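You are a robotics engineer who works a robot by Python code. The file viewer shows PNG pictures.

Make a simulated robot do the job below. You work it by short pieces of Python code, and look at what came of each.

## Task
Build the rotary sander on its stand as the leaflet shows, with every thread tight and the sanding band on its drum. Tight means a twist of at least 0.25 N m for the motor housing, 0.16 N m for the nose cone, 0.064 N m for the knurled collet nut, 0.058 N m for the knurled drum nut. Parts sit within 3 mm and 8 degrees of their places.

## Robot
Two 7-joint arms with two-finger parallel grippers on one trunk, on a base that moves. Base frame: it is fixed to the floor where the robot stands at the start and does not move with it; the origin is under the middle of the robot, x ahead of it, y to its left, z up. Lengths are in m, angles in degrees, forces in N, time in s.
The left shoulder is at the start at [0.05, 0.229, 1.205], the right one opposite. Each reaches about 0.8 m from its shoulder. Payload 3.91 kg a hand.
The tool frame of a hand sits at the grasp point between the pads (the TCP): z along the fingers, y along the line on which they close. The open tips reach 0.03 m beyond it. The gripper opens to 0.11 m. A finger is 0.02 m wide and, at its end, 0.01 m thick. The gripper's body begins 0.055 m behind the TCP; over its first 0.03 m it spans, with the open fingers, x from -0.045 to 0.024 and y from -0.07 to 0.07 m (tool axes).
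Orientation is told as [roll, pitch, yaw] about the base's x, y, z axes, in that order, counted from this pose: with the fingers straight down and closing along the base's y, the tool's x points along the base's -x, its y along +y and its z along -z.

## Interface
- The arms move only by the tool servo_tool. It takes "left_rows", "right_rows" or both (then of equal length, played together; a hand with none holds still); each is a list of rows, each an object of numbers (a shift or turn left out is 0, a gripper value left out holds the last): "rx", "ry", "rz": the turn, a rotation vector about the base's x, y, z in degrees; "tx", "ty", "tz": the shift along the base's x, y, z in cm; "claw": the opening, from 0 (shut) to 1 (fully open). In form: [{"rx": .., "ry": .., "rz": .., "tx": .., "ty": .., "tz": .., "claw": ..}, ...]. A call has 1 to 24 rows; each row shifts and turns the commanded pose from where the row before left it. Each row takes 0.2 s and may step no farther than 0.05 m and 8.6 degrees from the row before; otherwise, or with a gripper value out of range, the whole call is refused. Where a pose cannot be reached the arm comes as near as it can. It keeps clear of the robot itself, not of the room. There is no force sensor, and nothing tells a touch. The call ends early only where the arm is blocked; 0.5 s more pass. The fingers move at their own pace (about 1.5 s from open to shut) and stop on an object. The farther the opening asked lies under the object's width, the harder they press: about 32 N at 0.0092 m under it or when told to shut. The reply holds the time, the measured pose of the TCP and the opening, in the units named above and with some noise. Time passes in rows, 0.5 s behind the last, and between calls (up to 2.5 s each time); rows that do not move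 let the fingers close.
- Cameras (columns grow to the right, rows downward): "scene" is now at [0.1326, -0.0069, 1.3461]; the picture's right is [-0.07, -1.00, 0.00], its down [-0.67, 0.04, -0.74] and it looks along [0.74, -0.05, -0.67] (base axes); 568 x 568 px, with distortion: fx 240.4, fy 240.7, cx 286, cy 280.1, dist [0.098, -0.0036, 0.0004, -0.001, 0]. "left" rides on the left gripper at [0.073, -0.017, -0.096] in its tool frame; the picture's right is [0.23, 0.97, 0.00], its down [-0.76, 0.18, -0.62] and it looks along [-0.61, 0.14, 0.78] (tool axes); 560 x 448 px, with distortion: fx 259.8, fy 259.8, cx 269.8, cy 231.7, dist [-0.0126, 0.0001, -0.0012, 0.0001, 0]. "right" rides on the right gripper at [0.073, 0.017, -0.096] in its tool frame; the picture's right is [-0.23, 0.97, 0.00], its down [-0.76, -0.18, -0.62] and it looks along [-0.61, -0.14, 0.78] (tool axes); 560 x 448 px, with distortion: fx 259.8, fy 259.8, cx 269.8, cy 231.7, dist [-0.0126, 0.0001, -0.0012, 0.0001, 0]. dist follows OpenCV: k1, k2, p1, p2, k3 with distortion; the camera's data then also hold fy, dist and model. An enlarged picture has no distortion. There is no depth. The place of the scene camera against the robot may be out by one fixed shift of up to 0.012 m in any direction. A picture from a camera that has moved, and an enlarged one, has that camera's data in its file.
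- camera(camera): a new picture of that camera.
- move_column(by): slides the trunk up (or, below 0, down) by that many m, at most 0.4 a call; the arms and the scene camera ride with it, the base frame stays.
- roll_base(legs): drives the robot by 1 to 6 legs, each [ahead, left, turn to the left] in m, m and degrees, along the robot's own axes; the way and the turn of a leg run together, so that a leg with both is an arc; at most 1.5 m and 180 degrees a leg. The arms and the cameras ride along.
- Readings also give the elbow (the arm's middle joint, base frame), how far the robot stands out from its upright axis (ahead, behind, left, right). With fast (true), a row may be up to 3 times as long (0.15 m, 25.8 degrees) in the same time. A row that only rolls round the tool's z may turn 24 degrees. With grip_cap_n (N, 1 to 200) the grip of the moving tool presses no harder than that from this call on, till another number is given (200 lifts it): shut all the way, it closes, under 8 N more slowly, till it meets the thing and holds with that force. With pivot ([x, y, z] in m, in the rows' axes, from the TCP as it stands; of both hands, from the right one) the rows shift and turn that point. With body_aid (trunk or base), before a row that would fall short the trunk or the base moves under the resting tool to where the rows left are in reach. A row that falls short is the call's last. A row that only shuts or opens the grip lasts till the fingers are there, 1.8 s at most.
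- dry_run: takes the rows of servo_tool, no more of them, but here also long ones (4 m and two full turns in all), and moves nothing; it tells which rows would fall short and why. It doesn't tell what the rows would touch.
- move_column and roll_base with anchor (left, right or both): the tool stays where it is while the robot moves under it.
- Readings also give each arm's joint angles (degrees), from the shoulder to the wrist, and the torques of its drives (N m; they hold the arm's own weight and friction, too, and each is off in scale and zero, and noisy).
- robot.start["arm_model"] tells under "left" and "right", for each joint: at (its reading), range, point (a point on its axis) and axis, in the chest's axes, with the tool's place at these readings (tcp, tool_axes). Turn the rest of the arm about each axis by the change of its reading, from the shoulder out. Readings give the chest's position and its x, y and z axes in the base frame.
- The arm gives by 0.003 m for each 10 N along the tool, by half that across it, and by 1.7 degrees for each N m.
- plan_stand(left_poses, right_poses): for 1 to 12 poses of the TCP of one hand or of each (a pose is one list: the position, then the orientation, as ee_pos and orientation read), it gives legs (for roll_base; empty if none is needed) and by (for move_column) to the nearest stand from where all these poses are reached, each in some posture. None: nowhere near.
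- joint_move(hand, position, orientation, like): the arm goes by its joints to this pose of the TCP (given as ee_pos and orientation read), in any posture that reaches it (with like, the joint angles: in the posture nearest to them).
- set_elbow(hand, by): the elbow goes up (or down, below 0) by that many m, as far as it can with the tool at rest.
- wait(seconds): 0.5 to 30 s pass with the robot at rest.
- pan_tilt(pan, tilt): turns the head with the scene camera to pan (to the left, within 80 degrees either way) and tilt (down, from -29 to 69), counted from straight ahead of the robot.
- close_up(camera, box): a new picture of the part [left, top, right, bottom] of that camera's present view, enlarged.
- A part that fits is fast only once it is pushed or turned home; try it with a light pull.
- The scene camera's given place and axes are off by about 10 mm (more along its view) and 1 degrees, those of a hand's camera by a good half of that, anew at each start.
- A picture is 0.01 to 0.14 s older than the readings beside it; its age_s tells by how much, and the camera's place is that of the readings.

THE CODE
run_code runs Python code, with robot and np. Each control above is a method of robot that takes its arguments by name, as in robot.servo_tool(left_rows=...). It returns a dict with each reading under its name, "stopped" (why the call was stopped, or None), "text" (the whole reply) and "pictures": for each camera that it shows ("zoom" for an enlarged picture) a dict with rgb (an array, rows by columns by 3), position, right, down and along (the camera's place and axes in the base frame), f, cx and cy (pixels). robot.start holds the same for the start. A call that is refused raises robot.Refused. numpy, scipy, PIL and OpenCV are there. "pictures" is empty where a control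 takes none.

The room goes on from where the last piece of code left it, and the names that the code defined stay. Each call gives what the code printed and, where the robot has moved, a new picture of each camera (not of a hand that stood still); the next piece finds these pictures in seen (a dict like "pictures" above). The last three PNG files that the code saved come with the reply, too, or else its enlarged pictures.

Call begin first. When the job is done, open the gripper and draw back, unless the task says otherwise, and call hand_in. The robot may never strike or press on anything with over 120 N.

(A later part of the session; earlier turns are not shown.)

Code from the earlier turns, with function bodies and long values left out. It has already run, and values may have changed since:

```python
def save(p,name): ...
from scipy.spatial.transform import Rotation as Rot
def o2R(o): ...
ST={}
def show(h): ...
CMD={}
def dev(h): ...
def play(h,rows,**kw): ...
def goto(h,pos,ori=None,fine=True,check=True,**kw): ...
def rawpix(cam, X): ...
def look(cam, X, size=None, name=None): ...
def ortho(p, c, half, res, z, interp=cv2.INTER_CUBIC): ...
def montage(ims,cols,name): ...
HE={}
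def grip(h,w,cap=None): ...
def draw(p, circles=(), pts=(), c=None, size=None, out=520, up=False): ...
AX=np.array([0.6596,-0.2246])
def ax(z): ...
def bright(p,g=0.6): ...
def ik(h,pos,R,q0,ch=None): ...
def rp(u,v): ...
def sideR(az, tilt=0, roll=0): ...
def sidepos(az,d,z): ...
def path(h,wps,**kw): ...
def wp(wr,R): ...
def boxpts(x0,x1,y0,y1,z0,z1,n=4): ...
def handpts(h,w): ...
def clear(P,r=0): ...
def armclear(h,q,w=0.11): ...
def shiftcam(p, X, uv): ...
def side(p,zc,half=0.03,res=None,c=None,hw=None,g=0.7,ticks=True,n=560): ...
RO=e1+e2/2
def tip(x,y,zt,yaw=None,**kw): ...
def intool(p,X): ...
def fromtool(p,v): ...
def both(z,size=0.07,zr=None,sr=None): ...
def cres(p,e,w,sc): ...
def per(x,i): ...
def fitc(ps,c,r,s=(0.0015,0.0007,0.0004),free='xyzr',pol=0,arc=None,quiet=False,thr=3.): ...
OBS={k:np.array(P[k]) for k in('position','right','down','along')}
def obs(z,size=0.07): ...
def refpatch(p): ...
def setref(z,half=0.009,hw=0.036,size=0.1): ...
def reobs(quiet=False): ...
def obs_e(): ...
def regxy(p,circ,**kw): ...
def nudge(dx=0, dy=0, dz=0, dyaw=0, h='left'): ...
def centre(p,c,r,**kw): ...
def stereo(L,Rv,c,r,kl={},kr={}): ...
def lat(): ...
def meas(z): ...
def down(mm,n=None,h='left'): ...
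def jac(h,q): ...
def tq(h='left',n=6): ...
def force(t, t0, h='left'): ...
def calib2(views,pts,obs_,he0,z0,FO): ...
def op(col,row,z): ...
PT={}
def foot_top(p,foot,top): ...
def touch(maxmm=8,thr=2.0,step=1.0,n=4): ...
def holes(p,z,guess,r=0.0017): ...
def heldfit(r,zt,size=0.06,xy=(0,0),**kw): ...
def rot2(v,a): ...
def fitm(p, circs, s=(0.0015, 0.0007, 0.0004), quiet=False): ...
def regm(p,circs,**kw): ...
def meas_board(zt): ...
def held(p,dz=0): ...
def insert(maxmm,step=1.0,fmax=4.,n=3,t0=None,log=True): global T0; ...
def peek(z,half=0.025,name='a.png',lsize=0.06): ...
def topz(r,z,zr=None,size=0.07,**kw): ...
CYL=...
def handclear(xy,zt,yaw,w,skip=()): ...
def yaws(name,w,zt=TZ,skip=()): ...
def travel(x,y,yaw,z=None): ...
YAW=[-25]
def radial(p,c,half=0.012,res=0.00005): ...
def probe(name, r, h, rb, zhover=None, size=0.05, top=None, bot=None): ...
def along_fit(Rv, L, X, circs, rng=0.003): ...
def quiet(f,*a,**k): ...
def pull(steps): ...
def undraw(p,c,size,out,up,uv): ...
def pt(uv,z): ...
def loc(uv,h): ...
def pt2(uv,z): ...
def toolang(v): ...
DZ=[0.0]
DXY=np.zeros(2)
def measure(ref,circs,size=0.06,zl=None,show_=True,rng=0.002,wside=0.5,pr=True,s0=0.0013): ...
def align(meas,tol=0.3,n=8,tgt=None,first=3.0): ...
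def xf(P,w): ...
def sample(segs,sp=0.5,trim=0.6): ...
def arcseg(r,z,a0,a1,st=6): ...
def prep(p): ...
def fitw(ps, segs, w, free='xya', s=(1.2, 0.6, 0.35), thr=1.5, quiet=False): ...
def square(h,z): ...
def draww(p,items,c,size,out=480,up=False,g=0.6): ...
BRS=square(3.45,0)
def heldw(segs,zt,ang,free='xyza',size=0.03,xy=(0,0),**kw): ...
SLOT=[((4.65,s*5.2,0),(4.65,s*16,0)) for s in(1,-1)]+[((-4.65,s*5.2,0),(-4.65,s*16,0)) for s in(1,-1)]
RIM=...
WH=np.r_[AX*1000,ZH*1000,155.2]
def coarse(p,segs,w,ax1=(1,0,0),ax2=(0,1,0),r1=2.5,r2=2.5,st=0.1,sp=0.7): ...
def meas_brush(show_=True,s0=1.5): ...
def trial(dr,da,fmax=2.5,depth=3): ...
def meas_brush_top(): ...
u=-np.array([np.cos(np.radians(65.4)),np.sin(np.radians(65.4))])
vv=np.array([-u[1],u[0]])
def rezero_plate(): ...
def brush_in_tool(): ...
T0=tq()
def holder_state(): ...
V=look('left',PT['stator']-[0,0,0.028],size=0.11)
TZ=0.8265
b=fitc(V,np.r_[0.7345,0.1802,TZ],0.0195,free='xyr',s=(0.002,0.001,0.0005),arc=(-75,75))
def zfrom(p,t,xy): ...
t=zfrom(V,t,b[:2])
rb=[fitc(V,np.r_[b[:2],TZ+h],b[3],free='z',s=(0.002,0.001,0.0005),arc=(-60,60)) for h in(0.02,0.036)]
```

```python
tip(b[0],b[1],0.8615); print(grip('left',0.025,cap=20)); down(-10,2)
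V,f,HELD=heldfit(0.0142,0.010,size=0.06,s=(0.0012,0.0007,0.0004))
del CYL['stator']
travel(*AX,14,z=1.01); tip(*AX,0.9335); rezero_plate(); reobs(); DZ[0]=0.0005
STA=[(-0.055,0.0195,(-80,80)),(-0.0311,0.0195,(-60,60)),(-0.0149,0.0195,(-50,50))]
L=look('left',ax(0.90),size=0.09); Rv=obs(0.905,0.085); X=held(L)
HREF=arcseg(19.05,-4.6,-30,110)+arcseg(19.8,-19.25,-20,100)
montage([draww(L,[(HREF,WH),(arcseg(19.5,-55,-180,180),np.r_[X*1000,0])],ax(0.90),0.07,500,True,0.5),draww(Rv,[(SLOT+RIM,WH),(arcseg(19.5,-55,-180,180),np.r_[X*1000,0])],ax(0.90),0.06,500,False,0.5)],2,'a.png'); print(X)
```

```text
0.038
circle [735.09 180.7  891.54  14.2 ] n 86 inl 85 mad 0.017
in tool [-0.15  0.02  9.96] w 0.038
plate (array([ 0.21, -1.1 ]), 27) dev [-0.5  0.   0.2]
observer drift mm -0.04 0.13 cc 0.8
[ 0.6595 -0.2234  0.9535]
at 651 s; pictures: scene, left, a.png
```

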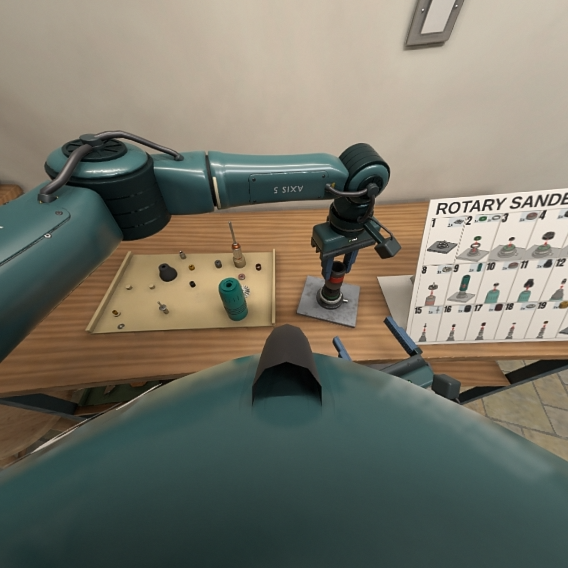

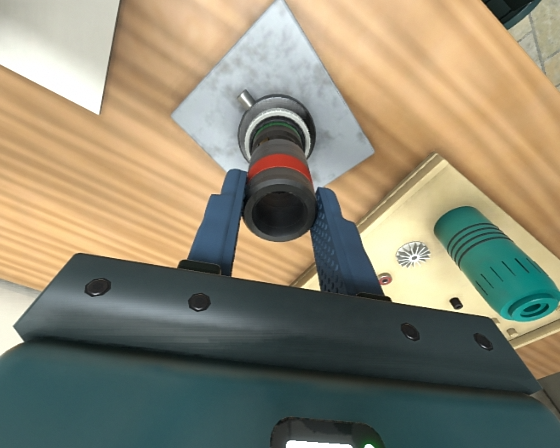

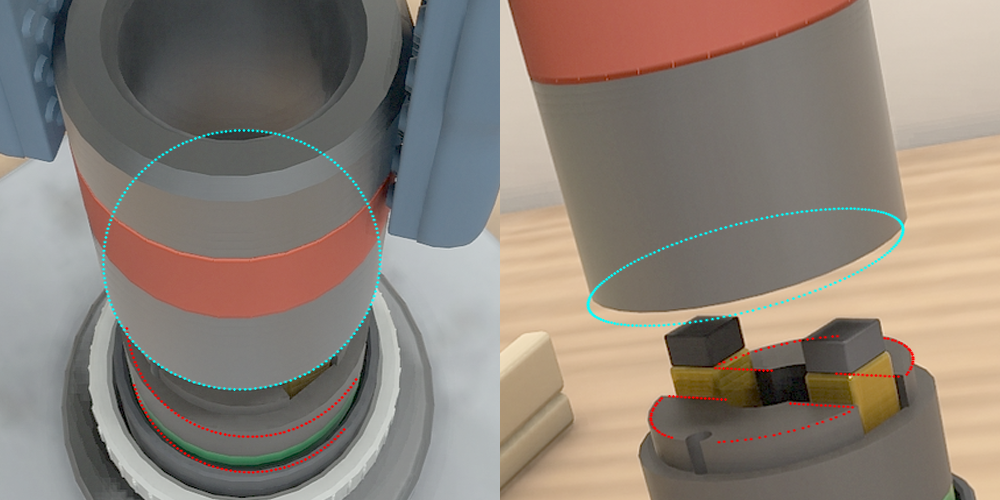

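```python
def model(p,items,c=None):
    # items in mm: ('a',z,r,a0,a1) arc counted from the camera's side; ('s',z0,z1,r[,side]) outline of a cylinder
    c=AX if c is None else np.array(c)[:2]; d=p['position'][:2]-c; az=np.degrees(np.arctan2(d[1],d[0])); D=np.linalg.norm(d)*1000; S=[]
    for it in items:
        if it[0]=='a': S+=arcseg(it[2],it[1],az+it[3],az+it[4],st=float(np.clip(np.degrees(0.9/it[2]),4,15)))
        else:
            r0=it[3]; r1=it[5] if len(it)>5 else r0
            for sg in ((1,-1) if len(it)<5 or it[4]==0 else (it[4],)):
                a=np.radians(az)+sg*np.arccos(r0/D); S.append(((r0*np.cos(a),r0*np.sin(a),it[1]),(r1*np.cos(a),r1*np.sin(a),it[2])))
    return S
def search(p,segs,w,a1,a2,r1,r2):
    w,sc=coarse(p,segs,w,a1,a2,r1,r2,0.1,0.4); w,sc=coarse(p,segs,w,a1,a2,0.15,0.15,0.025,0.4); return w,sc
def rel(M,show_=True,r0=1.5,rz=2.0,pr=True):
    # M: zref (mm), refL, refR (z from zref), partL, partR (z from the part's datum = HELD), size
    zref=M['zref']; W0=np.r_[AX*1000,zref,0]; pos,R=CMD['left']; zp_=(pos+R@HELD)[2]+M.get('dzv',0)/1000; zl=(zp_+zref/1000)/2; size=M.get('size',0.06)
    L=look('left',ax(zl),size=size); Rv=obs(zl,M.get('sizeR',size)); p0=L['position'].copy(); L['position']=p0+np.r_[DXY,DZ[0]]; e=obs_e()
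    sR=model(Rv,M['refR']); wr,s2=search(Rv,sR,W0,e,(0,0,1),1.2,M.get('rzR',0.8)); Rv['position']=Rv['position']-(wr[:3]-W0[:3])/1000
    for it in range(2):
        sL=model(L,M['refL']); wl,s1=search(L,sL,W0,(1,0,0),(0,1,0),r0 if it==0 else 0.4,r0 if it==0 else 0.4); L['position']=L['position']-np.r_[wl[:2]-W0[:2],0]/1000
        X=np.r_[held(L)*1000,0]; pL=model(L,M['partL'],X/1000); wp_,s3=search(L,pL,X,(1,0,0),(0,1,0),M.get('rp',0.6),M.get('rp',0.6))
        o=L['position']*1000; B=wp_[:3]+[0,0,M.get('dzv',0)]; pR=model(Rv,M['partR'],X/1000); wq,s4=search(Rv,pR,wp_,(B-o)/(B[2]-o[2]),e,rz if it==0 else 0.5,1.0)
        dz=wq[2]-wp_[2]; Y=wp_[:3]+(B-o)/(B[2]-o[2])*dz; L['position']=(o+(o-W0[:3])/(o[2]-zref)*dz)/1000
    DXY[:]=(L['position']-p0)[:2]; DZ[0]=(L['position']-p0)[2]; sres=(wq[:3]-Y)@e; L['sres']=sres; Z_=Y+e*sres*M.get('wside',0.6)
    if pr: print('z %.2f off'%Y[2],(Z_[:2]-AX*1000).round(2),'side-left %+.2f'%sres,'in hand',(wp_[:2]-X[:2]).round(1),'hand err',(np.r_[DXY,DZ]*1000).round(1),'obs',(wr[:3]-W0[:3]).round(1),'sc %.1f %.1f %.1f %.1f'%(s1,s2,s3,s4))
    if show_: montage([draww(L,[(sL,W0),(pL,np.r_[Y,0])],ax(zl),size*0.8,480,True,0.6),draww(Rv,[(sR,W0),(pR,wq)],ax(zl),M.get('sizeR',size)*0.75,480,False,0.6)],2,'a.png')
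    return Z_/1000,L,Rv
M=dict(zref=878.9,refL=[('a',-11.0,19.1,-60,60),('a',0,19.05,-40,40)],refR=[('s',-10,0,19.1),('a',-11,19.1,-60,60),('a',0,19.05,-80,80)],
       partL=[('a',-55,19.5,-70,70)],partR=[('a',-55,19.5,-80,80),('s',-55,-40,19.5)],dzv=-55,size=0.07)
down(5,1); Y,L,Rv=rel(M,r0=2.5,rz=3)
```

```text
z 949.87 off [1.49 0.95] side-left +0.62 in hand [-0.1  0.1] hand err [1.5 0.1 1.3] obs [-0.1  0.2 -0.1] sc 1.0 1.1 1.9 1.8
at 651 s; pictures: scene, left, a.png
```

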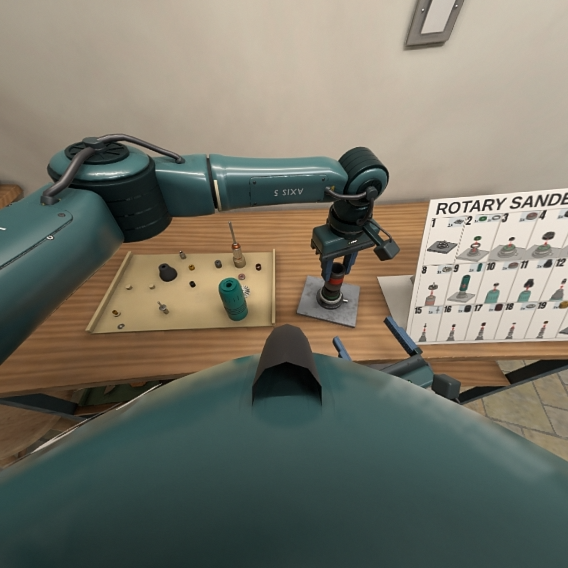

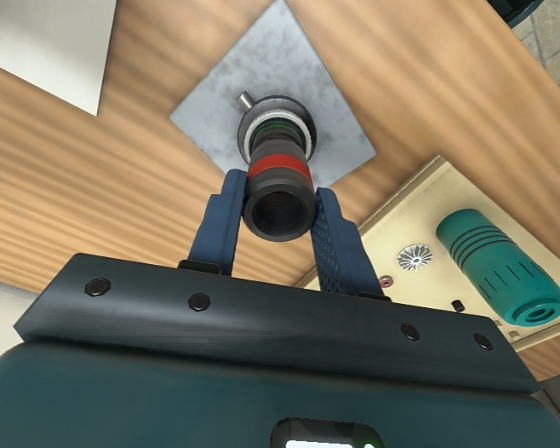

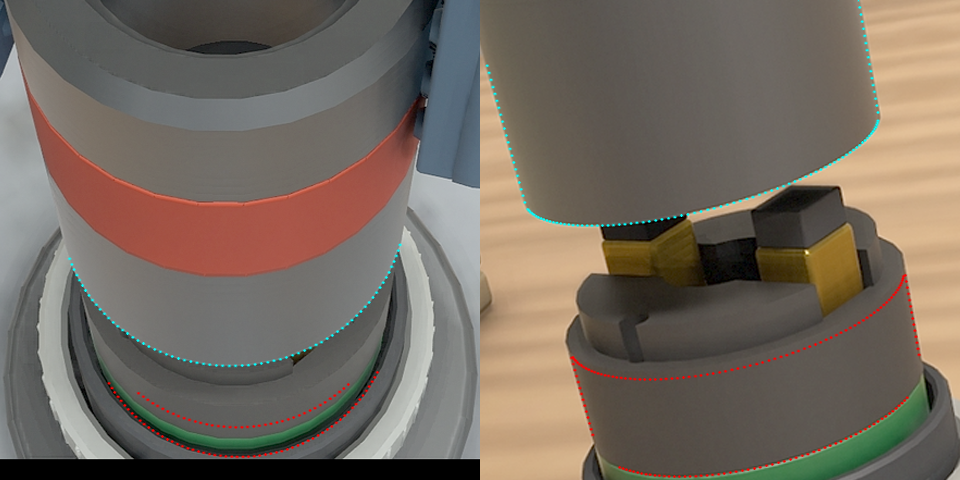

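```python
def rel(M,show_=True,r0=1.5,rz=2.0,pr=True):
    # M: zref (mm), refL0 (coarse), refL, refR (z from zref), partL, partR (z from the part's datum = HELD), size
    zref=M['zref']; W0=np.r_[AX*1000,zref,0]; pos,R=CMD['left']; zp_=(pos+R@HELD)[2]+M.get('dzv',0)/1000; zl=(zp_+zref/1000)/2; size=M.get('size',0.06)
    L=look('left',ax(zl+M.get('dlook',0)/1000),size=size); Rv=obs(zl,M.get('sizeR',size)); p0=L['position'].copy(); L['position']=p0+np.r_[DXY,DZ[0]]; e=obs_e()
    sR=model(Rv,M['refR']); wr,s2=search(Rv,sR,W0,e,(0,0,1),1.2,M.get('rzR',0.8)); Rv['position']=Rv['position']-(wr[:3]-W0[:3])/1000
    if 'refL0' in M:
        wl,s0=search(L,model(L,M['refL0']),W0,(1,0,0),(0,1,0),r0,r0); L['position']=L['position']-np.r_[wl[:2]-W0[:2],0]/1000; r0=0.6
    for it in range(2):
        sL=model(L,M['refL']); wl,s1=search(L,sL,W0,(1,0,0),(0,1,0),r0 if it==0 else 0.4,r0 if it==0 else 0.4); L['position']=L['position']-np.r_[wl[:2]-W0[:2],0]/1000
        X=np.r_[held(L)*1000,0]; pL=model(L,M['partL'],X/1000); wp_,s3=search(L,pL,X,(1,0,0),(0,1,0),M.get('rp',0.6),M.get('rp',0.6))
        o=L['position']*1000; B=wp_[:3]+[0,0,M.get('dzv',0)]; pR=model(Rv,M['partR'],X/1000); wq,s4=search(Rv,pR,wp_,(B-o)/(B[2]-o[2]),e,rz if it==0 else 0.5,1.0)
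        dz=wq[2]-wp_[2]; Y=wp_[:3]+(B-o)/(B[2]-o[2])*dz; L['position']=(o+(o-W0[:3])/(o[2]-zref)*dz)/1000
    DXY[:]=(L['position']-p0)[:2]; DZ[0]=(L['position']-p0)[2]; sres=(wq[:3]-Y)@e; L['sres']=sres; Z_=Y+e*sres*M.get('wside',0.6)
    if pr: print('z %.2f off'%Y[2],(Z_[:2]-AX*1000).round(2),'side-left %+.2f'%sres,'in hand',(wp_[:2]-X[:2]).round(1),'hand err',(np.r_[DXY,DZ]*1000).round(1),'obs',(wr[:3]-W0[:3]).round(1),'sc %.1f %.1f %.1f %.1f'%(s1,s2,s3,s4))
    if show_: montage([draww(L,[(sL,W0),(pL,np.r_[Y,0])]+([(model(L,M['refL0']),W0)] if 'refL0' in M else []),ax(zl+M.get('dlook',0)/1000),size*0.8,480,True,0.6),draww(Rv,[(sR,W0),(pR,wq)],ax(zl),M.get('sizeR',size)*0.75,480,False,0.6)],2,'a.png')
    return Z_/1000,L,Rv
M.update(refL0=[('a',-11.0,19.1,-60,60),('a',0,19.05,-40,40),('a',-14.6,19.8,-60,60),('a',-20.9,22.2,-90,90),('a',-37,33,-90,90)][:4],dlook=-12,size=0.08,sizeR=0.07)
DXY[:]=0; Y,L,Rv=rel(M,r0=2.5,rz=3)
```

```text
z 950.62 off [-0.6  -0.09] side-left -0.08 in hand [-0.1  0.1] hand err [-0.5 -1.4  2.1] obs [-0.1  0.2 -0.2] sc 0.7 1.1 1.9 1.9
at 651 s; pictures: a.png
```

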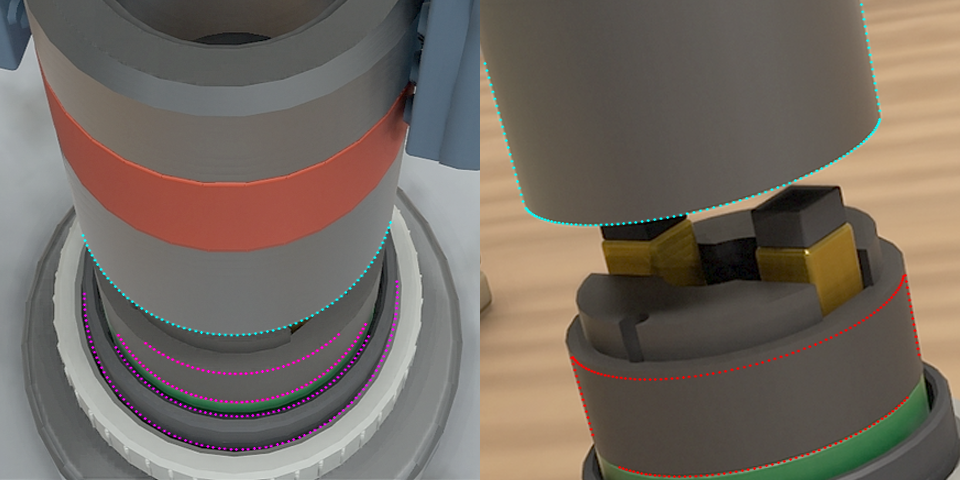

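```python
Y,L,Rv=align(lambda:rel(M,show_=False),tol=0.4)
tot,F=insert(10,step=2,fmax=1.5)
if F[2]<1.5:
    Y,L,Rv=align(lambda:rel(M),tol=0.4,n=4,first=1.3)
    if np.linalg.norm(Y[:2]-AX)<0.0007: insert(11,fmax=6); L,Rv=peek(0.885,name='b.png',lsize=0.07)
```

```text
z 950.59 off [-0.59 -0.08] side-left -0.05 in hand [-0.1  0.1] hand err [-0.4 -1.4  2. ] obs [-0.1  0.2 -0.1] sc 0.7 1.1 1.9 2.0
z 950.39 off [-0.1  -0.27] side-left -0.12 in hand [-0.1  0.1] hand err [-0.3 -1.6  1.8] obs [-0.1  0.2 -0.2] sc 0.7 1.1 2.0 2.0
2:(0.1,-0.0,0.2) 4:(0.0,0.1,-0.0) 6:(0.1,0.0,-0.2) 8:(-0.0,-0.0,0.1) 10:(0.0,-0.0,-0.0)
tip z cmd 918.5 dev [ 0.3 -0.6  0.6]
z 939.87 off [-0.76 -0.07] side-left -0.10 in hand [-0.1  0.1] hand err [-1.  -1.4  1.3] obs [-0.   0.1 -0.2] sc 0.9 1.0 1.9 1.8
z 939.74 off [ 1.03 -0.05] side-left -0.40 in hand [-0.1  0.1] hand err [ 0.5 -1.6  1.2] obs [-0.1  0.2 -0.2] sc 0.7 1.1 2.0 1.9
z 941.29 off [-0.39 -0.01] side-left -0.07 in hand [-0.   0.1] hand err [-0.  -1.4  2.7] obs [-0.   0.1 -0.2] sc 0.9 1.1 2.0 1.9
1:(0.0,0.0,-0.4) 2:(-0.0,0.2,0.5) 3:(0.2,0.2,4.0) 4:(0.3,0.0,5.8) 5:(-0.1,0.3,0.7) 6:(0.0,0.0,1.4) 7:(-0.1,-0.0,3.6) 8:(0.0,0.0,5.8) 9:(-0.1,0.5,7.8)
tip z cmd 909.5 dev [ 0.5 -0.8  3.9]
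at 678 s; pictures: scene, left, a.png, b.png
```

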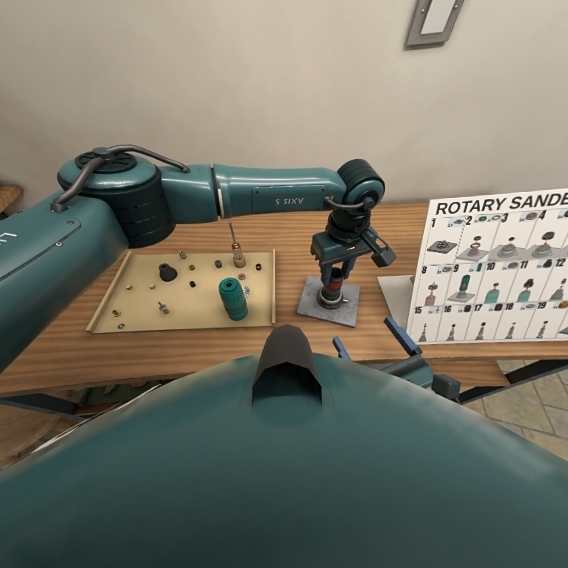

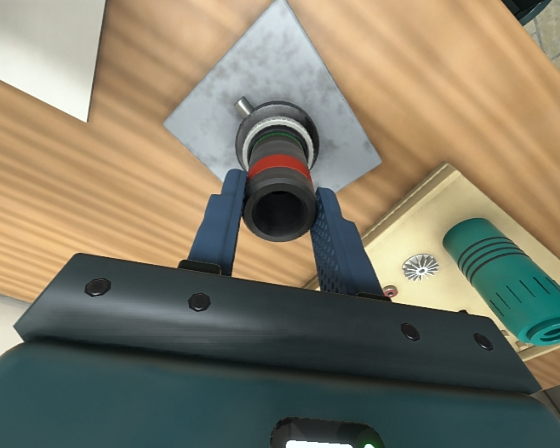

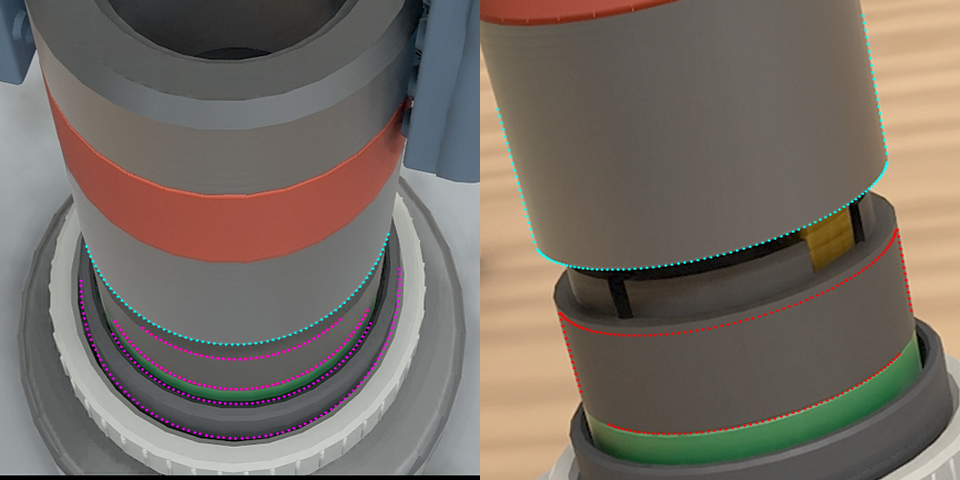

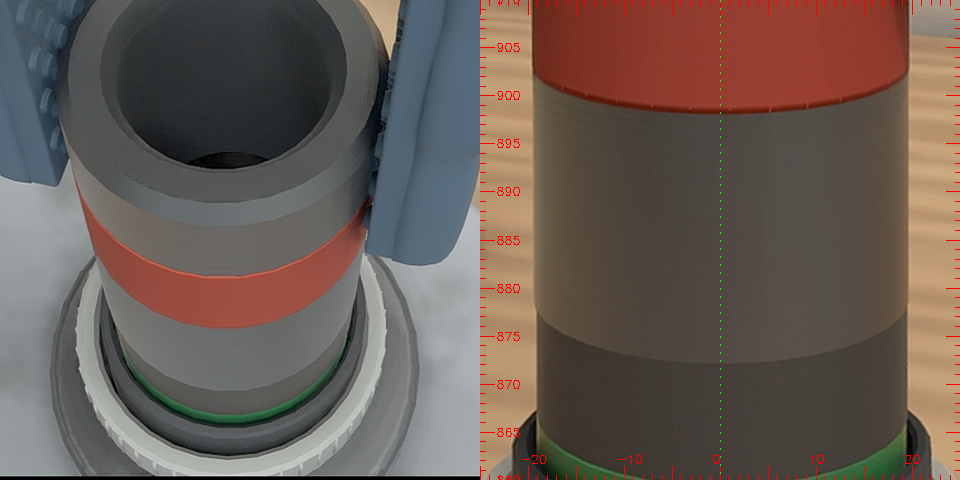

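```python
pull([3]); grip('left',0.05); down(-40,4)
def overhead(ztip,yaw=14,z=0.88,tilt=-8,size=0.05):
    R=o2R([0,0,yaw]); R=Rot.from_rotvec(R[:,1]*np.radians(-tilt)).as_matrix()@R
    off=R@HE['left'][0]; goto('left',np.r_[AX-off[:2],ztip+0.03],R); return look('left',ax(z),size=size)
V=overhead(0.945); print(V['position'],rawpix('left',ax(0.88)))
save(ortho(bright(V,0.4),AX,0.022,0.00008,0.885)[0],'a.png')
```

```text
+3:(-0.2,-1.0,2.1) [0.5 0.1 1.1]
[ 0.6591 -0.2242  1.0816] (array([254.4341,  77.2514]), np.float64(0.1718855260692157))
at 683 s; pictures: scene, left, a.png
```

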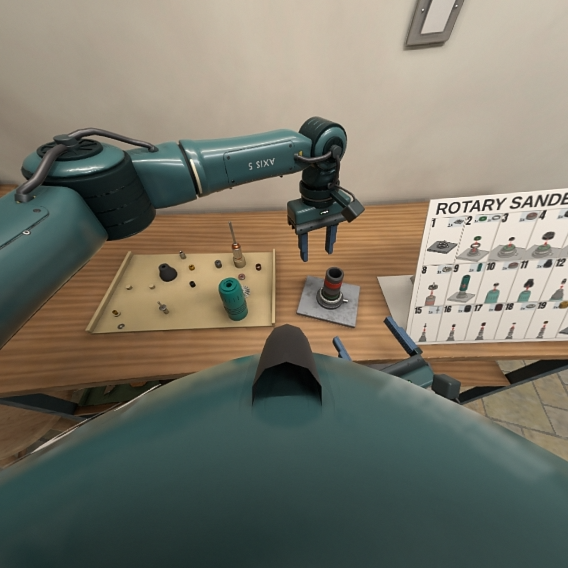

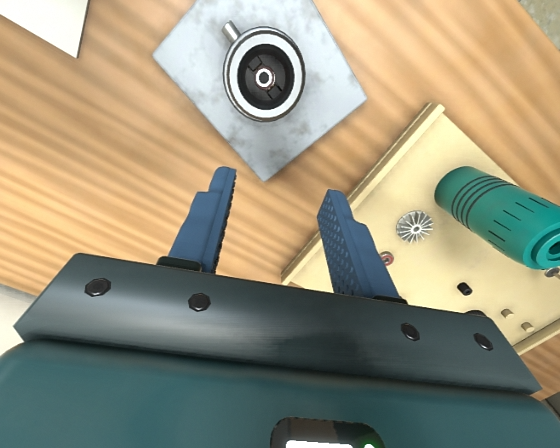

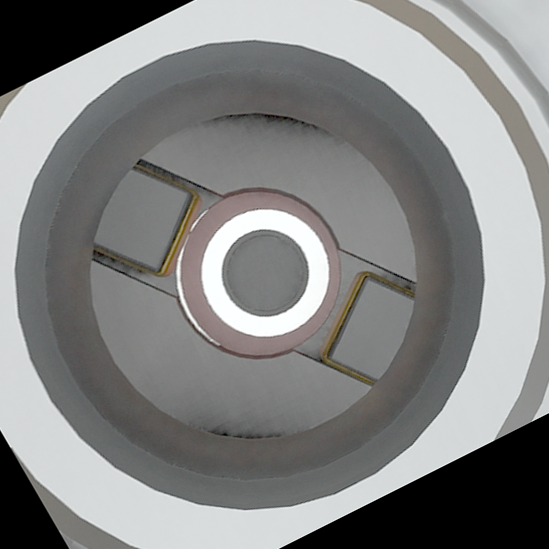

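```python
def observe(az,d,z,tilt=0):
    goto('right',sidepos(az,d,z),sideR(az,tilt)); show('right'); print('clear',armclear('right',ST['right_joint angles'])[0].round(3))
    p=look('right',ax(z),size=0.07); OBS.update({k:p[k].copy() for k in OBS}); OBS['position']=OBS['position']+RO
def regobs(zref,items,size=0.07,zl=None,r=4,name=None):
    Rv=obs((zl or zref)/1000,size); W0=np.r_[AX*1000,zref,0]; sR=model(Rv,items); wr,sc=search(Rv,sR,W0,obs_e(),(0,0,1),r,r)
    OBS['position']=OBS['position']-(wr[:3]-W0[:3])/1000; Rv['position']=OBS['position'].copy(); print('observer shift',(wr[:3]-W0[:3]).round(2),'sc %.2f'%sc)
    if name: save(draww(Rv,[(sR,W0)],ax((zl or zref)/1000),size*0.75,480),name)
    return Rv
reobs(); Rv=obs(0.92,0.07); STR=[('a',-31.1,19.55,-60,60),('a',-14.9,19.55,-60,60),('s',-30,-4,19.5)]
wr,sc=search(Rv,model(Rv,STR),np.r_[AX*1000,933.9,0],obs_e(),(0,0,1),1.5,1.5); print(wr,sc)
ZS=wr[2]
grip('left',0.03); travel(*PT['arm'][:2],0,z=1.01)
TOP=0.934; observe(196,0.145,0.935); Rv=regobs(ZS,STR,zl=920,name='b.png')
tip(0.79,-0.008,0.985,0); V=look('left',[0.8132,-0.0078,0.90],size=0.17)
save(side(V,0.90,0.08,res=0.00025,hw=0.03,c=PT['arm']),'a.png')
```

```text
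observer drift mm -0.04 -0.04 cc 0.77
[ 659.2777 -223.6534  934.55      0.    ] 1.8846005
right [0.5214, -0.2645, 0.935] [-11.0, 89.6, -175.2] w 0.1101 q [-38.6, 43.6, -23.5, 132.3, -103.3, -22.8, -59.9] t 687.4
clear [0.038 0.067 0.098]
observer shift [-0.12  0.33  0.  ] sc 1.84
at 688 s; pictures: scene, right, left, b.png, a.png
```

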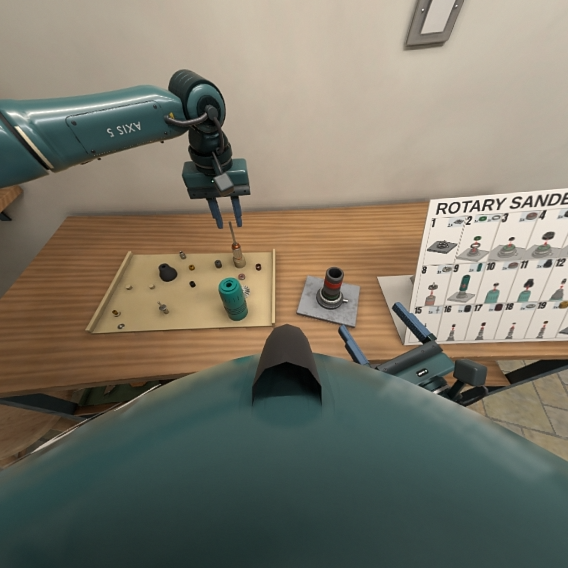

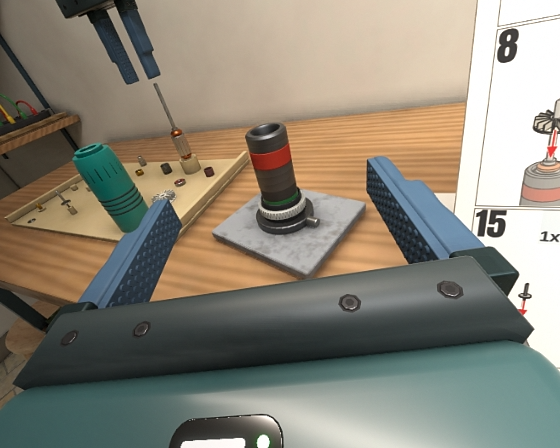

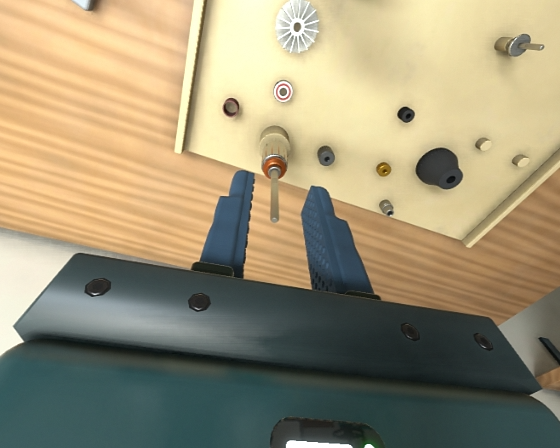

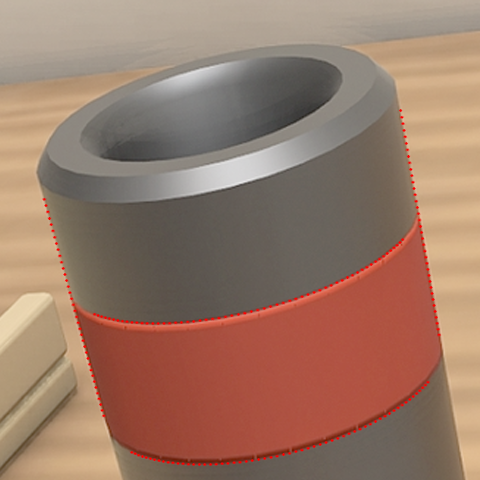

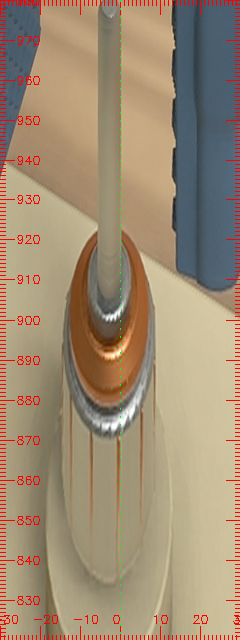

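```python
V0=V
travel(0.8132,-0.03,90,z=0.99); tip(0.8132,-0.03,0.985,90); V1=look('left',[0.8132,-0.005,0.92],size=0.13)
def shaft_fit(ps,c,z0,z1,r,rng=4):
    # axis of an upright rod from its outlines in several pictures
    rows=[];rhs=[]
    for p in ps:
        d=np.array(c[:2])-p['position'][:2]; d/=np.linalg.norm(d); e=np.array([d[1],-d[0],0]); W=np.r_[np.array(c[:2])*1000,0,0]
        w,sc=search(p,model(p,[('s',z0,z1,r)],c),W,e,(0,0,1),rng,0.0); rows.append(e[:2]); rhs.append(e[:2]@w[:2]); print('lateral %.2f sc %.2f'%(e@(w[:3]-W[:3]),sc))
    return np.linalg.lstsq(np.array(rows),np.array(rhs),rcond=None)[0]/1000
ca=shaft_fit([V0,V1],[0.8132,-0.005],935,968,2.8); print(ca); cb=shaft_fit([V0,V1],ca,865,890,11.2); print(cb)
Rv=look('right',np.r_[ca,0.90],size=0.2); Rv.update({k:v.copy() for k,v in OBS.items()})
montage([side(V1,0.91,0.075,res=0.00025,hw=0.025,c=ca),side(Rv,0.905,0.075,res=0.00025,hw=0.025,c=ca)],2,'a.png')
```

```text
lateral 0.12 sc 1.46
lateral 1.25 sc 1.42
[ 0.8144 -0.0048]
lateral 0.68 sc 1.09
lateral 0.53 sc 0.86
[ 0.8151 -0.0054]
at 693 s; pictures: scene, left, a.png
```

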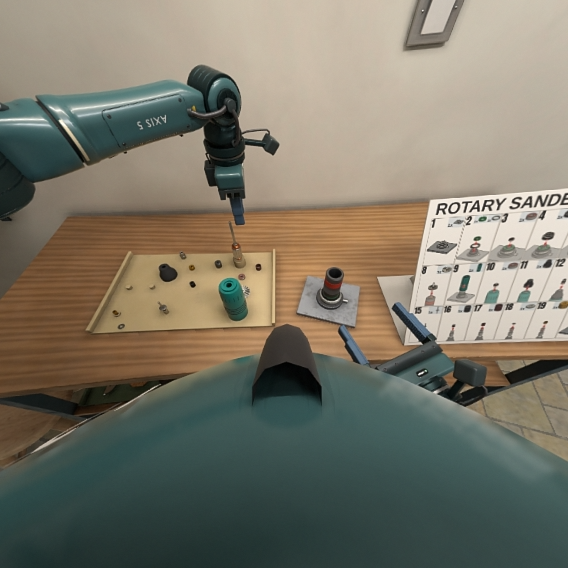

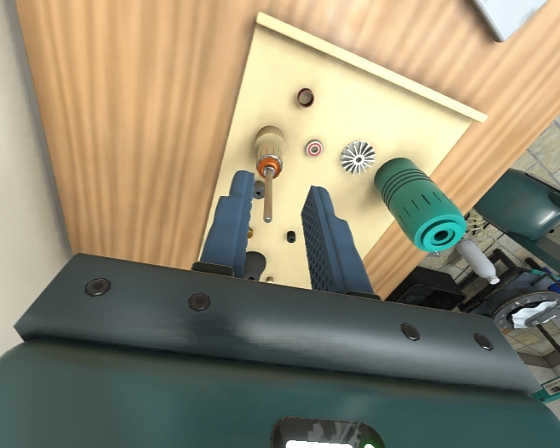

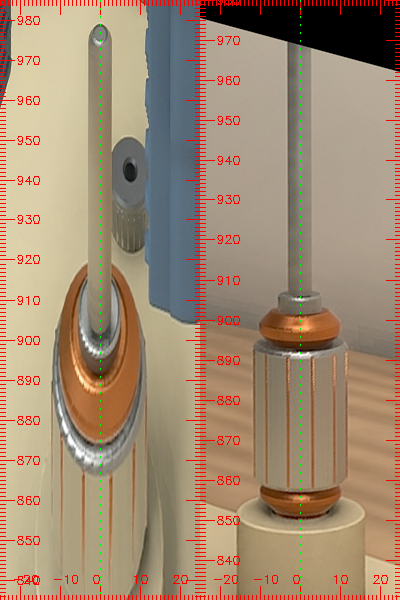

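```python
grip('left',0.02); travel(*ca,0,z=0.99); tip(*ca,0.938,0)
V=look('left',np.r_[ca,0.945],size=0.07); print(shaft_fit([V],ca,915,960,2.8,2))
T0=tq(); print(grip('left',0.0,cap=25)); print(force(tq(),T0).round(1))
pull([3,5,10,10,10]); del CYL['arm']
travel(*AX,16,z=1.075); tip(*AX,1.058); show('left'); print(dev('left'))
Rv=obs(0.965,0.12); save(side(Rv,0.965,0.045,res=0.00012,hw=0.025),'a.png')
```

```text
lateral -0.30 sc 0.88
[ 0.0573 -0.2106]
0.0055
[-0.   0.6 -0.1]
+3:(-0.1,-0.1,-1.8) +5:(-0.2,0.2,-1.4) +10:(0.0,-0.0,-1.4) +10:(0.0,-0.1,-2.1) +10:(-0.1,-0.1,-1.7) [ 1.8 -1.  -0.3]
left [0.6624, -0.226, 1.0884] [-0.1, -0.2, 15.5] w 0.0055 q [98.1, -5.3, -87.2, 71.0, -83.2, 94.5, -79.8] t 717.1
[ 2.8    -1.4     0.4    -0.042  -0.2196 -0.5002]
at 717 s; pictures: scene, left, a.png
```

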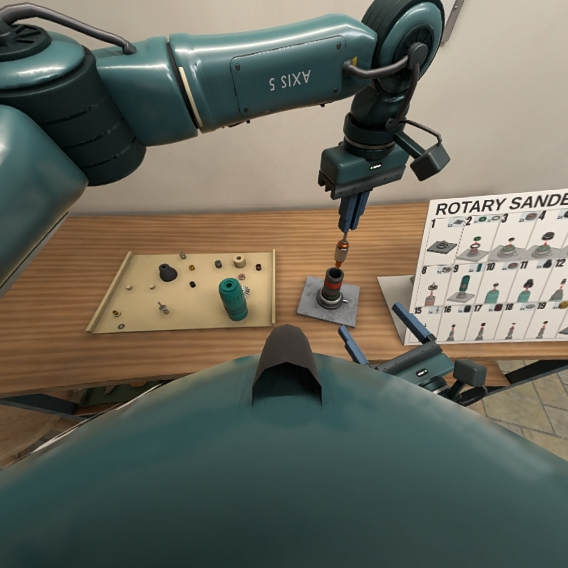

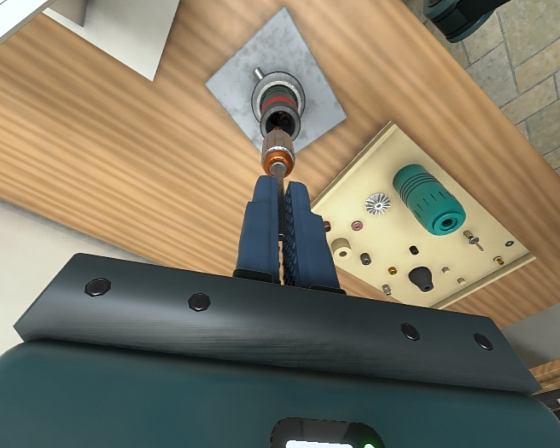

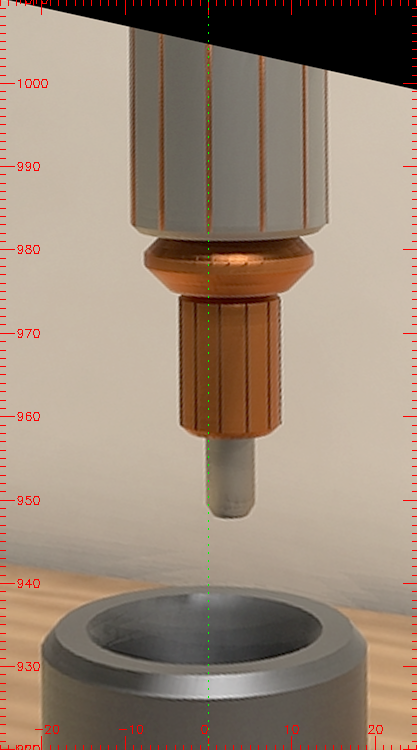

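```python
def lat(p,items,c=None,rng=4,z=0):
    c=AX if c is None else c; d=c-p['position'][:2]; d/=np.linalg.norm(d); e=np.array([d[1],-d[0],0]); W=np.r_[c*1000,z,0]
    w,sc=search(p,model(p,items,c),W,e,(0,0,1),rng,0.0); return e@(w[:3]-W[:3]),sc,e
def arm_side(zt):
    Rv=obs((zt+15)/1000,0.13); o=[lat(Rv,[('s',z0,z1,r)])[:2] for z0,z1,r in((905,931,19.5),(zt+1.5,zt+9,2.85),(zt+12,zt+25,6.1),(zt+36,zt+55,11.85))]
    print('side: stator %.2f tip %.2f commutator %.2f core %.2f'%tuple(a for a,_ in o),[round(b,1) for _,b in o]); return Rv,[a for a,_ in o]
arm_side(948.3)
YAW[0]=16; travel(*AX,106,z=1.058); tip(*AX,1.058,106); Rv,o=arm_side(948.3)
L=look('left',ax(0.96),size=0.09)
montage([draw(bright(L),c=ax(0.96),size=0.07,out=560,up=True),side(Rv,0.965,0.045,res=0.00016,hw=0.025)],2,'a.png')
```

```text
side: stator -0.50 tip 2.60 commutator 2.55 core 2.47 [np.float32(1.7), np.float32(1.9), np.float32(2.3), np.float32(2.0)]
side: stator -0.50 tip 2.75 commutator 2.75 core 2.73 [np.float32(1.8), np.float32(1.8), np.float32(2.3), np.float32(2.0)]
at 722 s; pictures: scene, left, a.png
```

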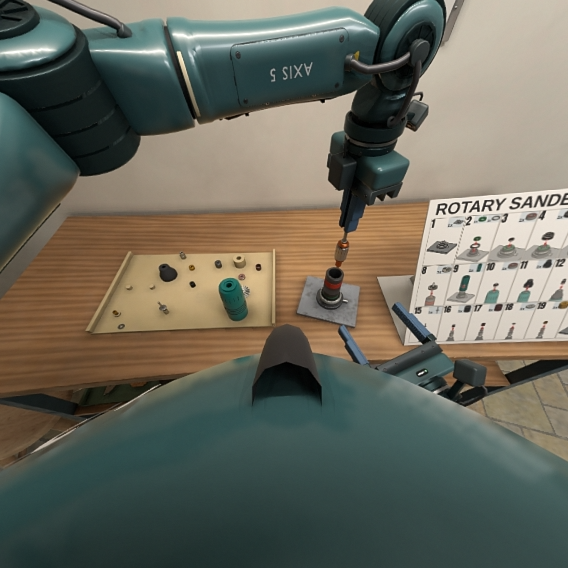

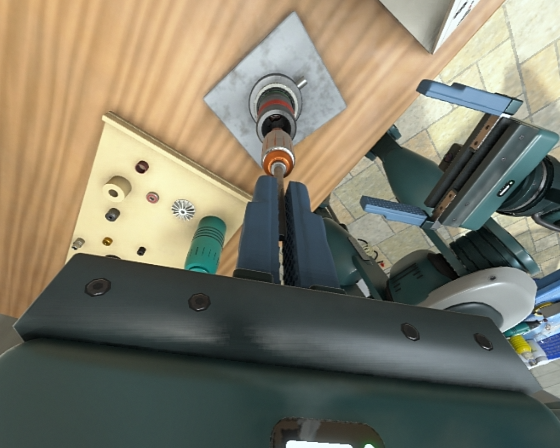

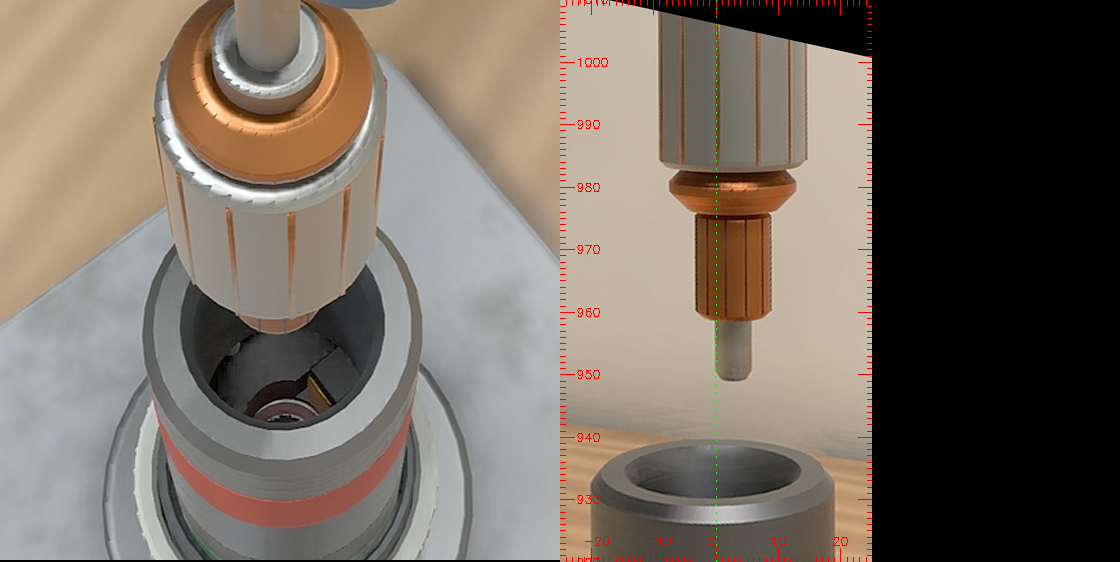

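```python
def two_lat(refL,refR,partL,partR,zl,size=0.09,sizeR=0.1,rng=4,show_=True,zr=None,pr=True):
    # offset of the part from the reference, by outlines in two cameras at right angles
    L=look('left',ax(zl/1000),size=size); Rv=obs((zr or zl)/1000,sizeR); L['position']=L['position']+np.r_[DXY,DZ[0]]; A=[];B=[];sc=[];it=[]
    for p,ref,part in((L,refL,partL),(Rv,refR,partR)):
        a,s1,e=lat(p,ref,rng=rng); p['position']=p['position']-e*a/1000; b,s2,e=lat(p,part,rng=rng); A.append(e[:2]); B.append(b); sc+=[s1,s2]
        it.append([(model(p,ref),np.r_[AX*1000,0,0]),(model(p,part),np.r_[AX*1000+e[:2]*b,0,0])])
        if p is L: DXY[:]=DXY-e[:2]*a/1000
    d=np.linalg.solve(np.array(A),np.array(B))
    if pr: print('off',d.round(2),'lateral',np.round(B,2),'sc',np.round(sc,1))
    if show_: montage([draww(L,it[0],ax(zl/1000),size*0.8,480,True),draww(Rv,it[1],ax((zr or zl)/1000),sizeR*0.75,480)],2,'a.png')
    return np.r_[AX+d/1000,0],L,Rv
ZT=[949.2]
def meas_arm(show_=True):
    zt=ZT[0]; z0=max(zt+36,938)
    return two_lat([('s',905,928,19.5)],[('s',905,931,19.5)],[('s',max(z0,zt+45),zt+66,11.8)] if zt>890 else [('s',zt+86,zt+110,2.85)],[('s',z0,min(zt+66,1000),11.85)] if zt>890 else [('s',zt+84,zt+108,2.85)],(930+zt+60)/2,size=0.09,sizeR=0.12,show_=show_)
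DXY[:]=0; DZ[0]=0.001; TG=AX+np.array([0.00028,-0.00082])
Y,L,Rv=meas_arm()
```

```text
off [ 2.2  -2.66] lateral [0.45 3.28] sc [1.  1.6 1.1 2.1]
at 722 s; pictures: a.png
```

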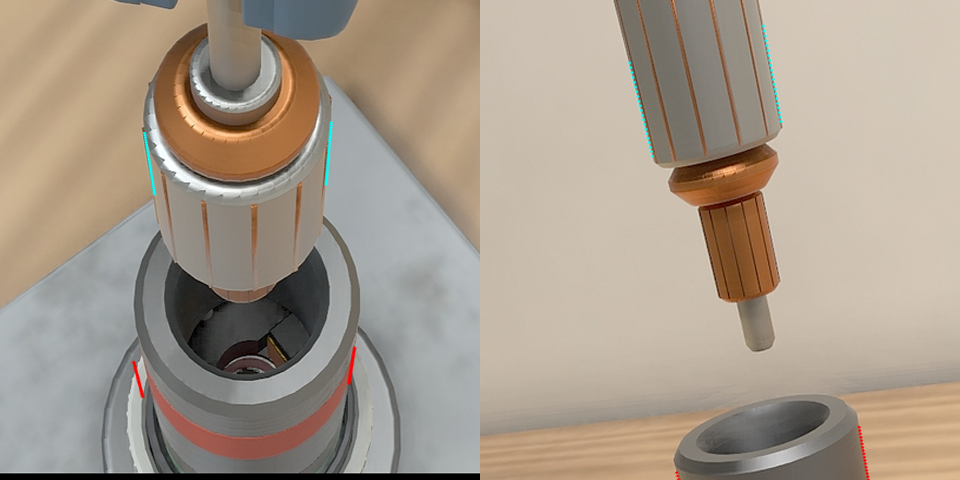

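```python
def two_lat(refL,refR,partL,partR,zl,size=0.09,sizeR=0.1,rng=3,show_=True,zr=None,pr=True,rp=1.2):
    # offset of the part from the reference, by two cameras at right angles; all z absolute, in mm
    L=look('left',ax(zl/1000),size=size); Rv=obs((zr or zl)/1000,sizeR); L['position']=L['position']+np.r_[DXY,DZ[0]]; W0=np.r_[AX*1000,0,0]
    sL=model(L,refL); wl,s1=search(L,sL,W0,(1,0,0),(0,1,0),rng,rng); sh=(wl[:2]-W0[:2])/1000; L['position']=L['position']-np.r_[sh,0]; DXY[:]=DXY-sh
    X=held(L)[:2]; pL=model(L,partL,X); wp_,s2=search(L,pL,np.r_[X*1000,0,0],(1,0,0),(0,1,0),rp,rp)
    d=X-L['position'][:2]; d/=np.linalg.norm(d); eL=np.array([d[1],-d[0]]); dl=wp_[:2]-W0[:2]
    a,s3,e=lat(Rv,refR,rng=1.5); Rv['position']=Rv['position']-e*a/1000; b0=e[:2]@dl
    b,s4,_=lat(Rv,partR,c=AX+dl/1000,rng=1.8); b+=b0
    d=np.linalg.solve(np.array([eL,e[:2]]),np.array([eL@dl,b])); L['sres']=0
    if pr: print('off',d.round(2),'left alone',dl.round(2),'in hand',(wp_[:2]-X*1000).round(1),'obs %.2f'%a,'sc',np.round([s1,s2,s3,s4],1))
    if show_: montage([draww(L,[(sL,W0),(pL,wp_)],ax(zl/1000),size*0.8,480,True),draww(Rv,[(model(Rv,refR),W0),(model(Rv,partR),np.r_[W0[:2]+d,0,0])],ax((zr or zl)/1000),sizeR*0.75,480)],2,'a.png')
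    return np.r_[AX+d/1000,0],L,Rv
HELD=np.array([0,0,0.03]); ZSm=ZS
def meas_arm(show_=True,rng=1.5):
    zt=ZT[0]; z0=max(zt+36,938)
    return two_lat([('a',ZSm,14.2,-110,110),('a',ZSm-31.1,19.55,-50,50),('a',ZSm-14.9,19.55,-50,50),('s',905,930,19.5)],[('s',905,931,19.5)],
       [('s',max(z0,zt+45),zt+66,11.8)] if zt>890 else [('s',zt+86,zt+106,2.85)],[('s',z0,min(zt+66,1000),11.85)] if zt>890 else [('s',zt+84,zt+106,2.85)],(930+zt+60)/2,size=0.09,sizeR=0.12,show_=show_,rng=rng)
DXY[:]=0; Y,L,Rv=meas_arm(rng=4.5)
```

```text
off [ 1.25 -3.06] left alone [ 1.6  -3.63] in hand [ 0.1 -0.8] obs -0.55 sc [1.5 1.7 1.1 2. ]
at 722 s; pictures: a.png
```

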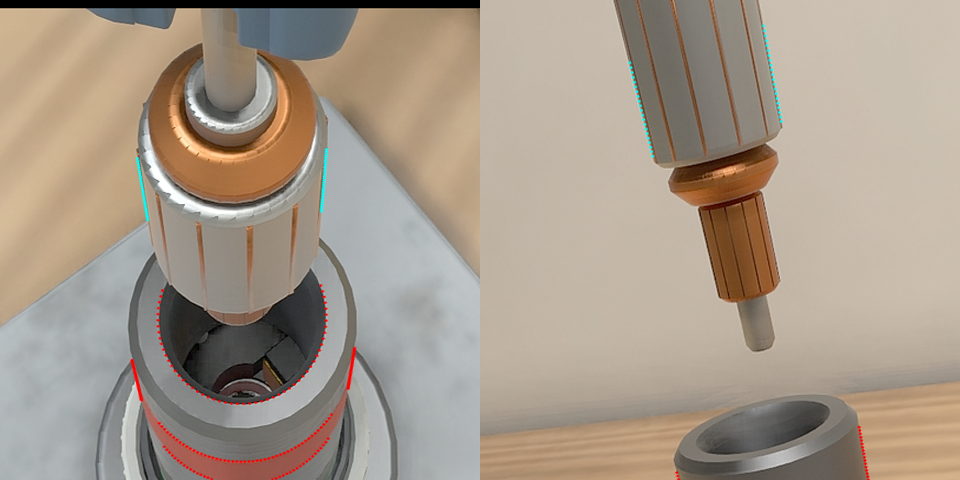

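```python
d=(TG-Y[:2])*100; play('left',[dict(tx=float(d[0]),ty=float(d[1])),dict(tz=-0.3)]); ZT[0]-=3
Y,L,Rv=align(lambda:meas_arm(False),tol=0.45,tgt=TG,n=4)
tot,F=insert(42,step=7,fmax=1.5); ZT[0]-=tot; print(ZT)
Y,L,Rv=align(lambda:meas_arm(),tol=0.4,tgt=TG,n=5,first=1.6)
```

```text
off [-0.61 -0.42] left alone [-0.17 -1.13] in hand [ 0.1 -0.8] obs -0.55 sc [1.6 1.7 1.2 2.1]
off [ 0.6  -1.49] left alone [ 1.04 -2.2 ] in hand [ 0.2 -0.9] obs -0.60 sc [1.6 1.7 1.2 2.1]
off [-0.4  -0.95] left alone [-0.08 -1.47] in hand [ 0.1 -0.8] obs -0.55 sc [1.5 1.7 1.3 2.1]
off [ 0.35 -1.04] left alone [ 0.73 -1.67] in hand [ 0.1 -0.8] obs -0.55 sc [1.6 1.7 1.2 2.1]
7:(0.0,-0.1,-0.5) 14:(-0.1,-0.0,-1.1) 21:(0.2,-0.2,-0.7) 28:(0.0,0.0,-0.1) 35:(0.1,-0.1,-0.7) 42:(0.3,0.2,0.1)
tip z cmd 1013.0 dev [ 1.9 -0.3  0.6]
[904.2]
off [ 0.84 -0.72] left alone [ 1.31 -1.48] in hand [ 0.3 -1. ] obs -0.48 sc [1.6 1.7 2.  1.9]
off [ 0.07 -0.75] left alone [ 0.53 -1.51] in hand [ 0.3 -0.9] obs -0.48 sc [1.6 1.6 1.9 1.9]
at 736 s; pictures: scene, left, a.png
```

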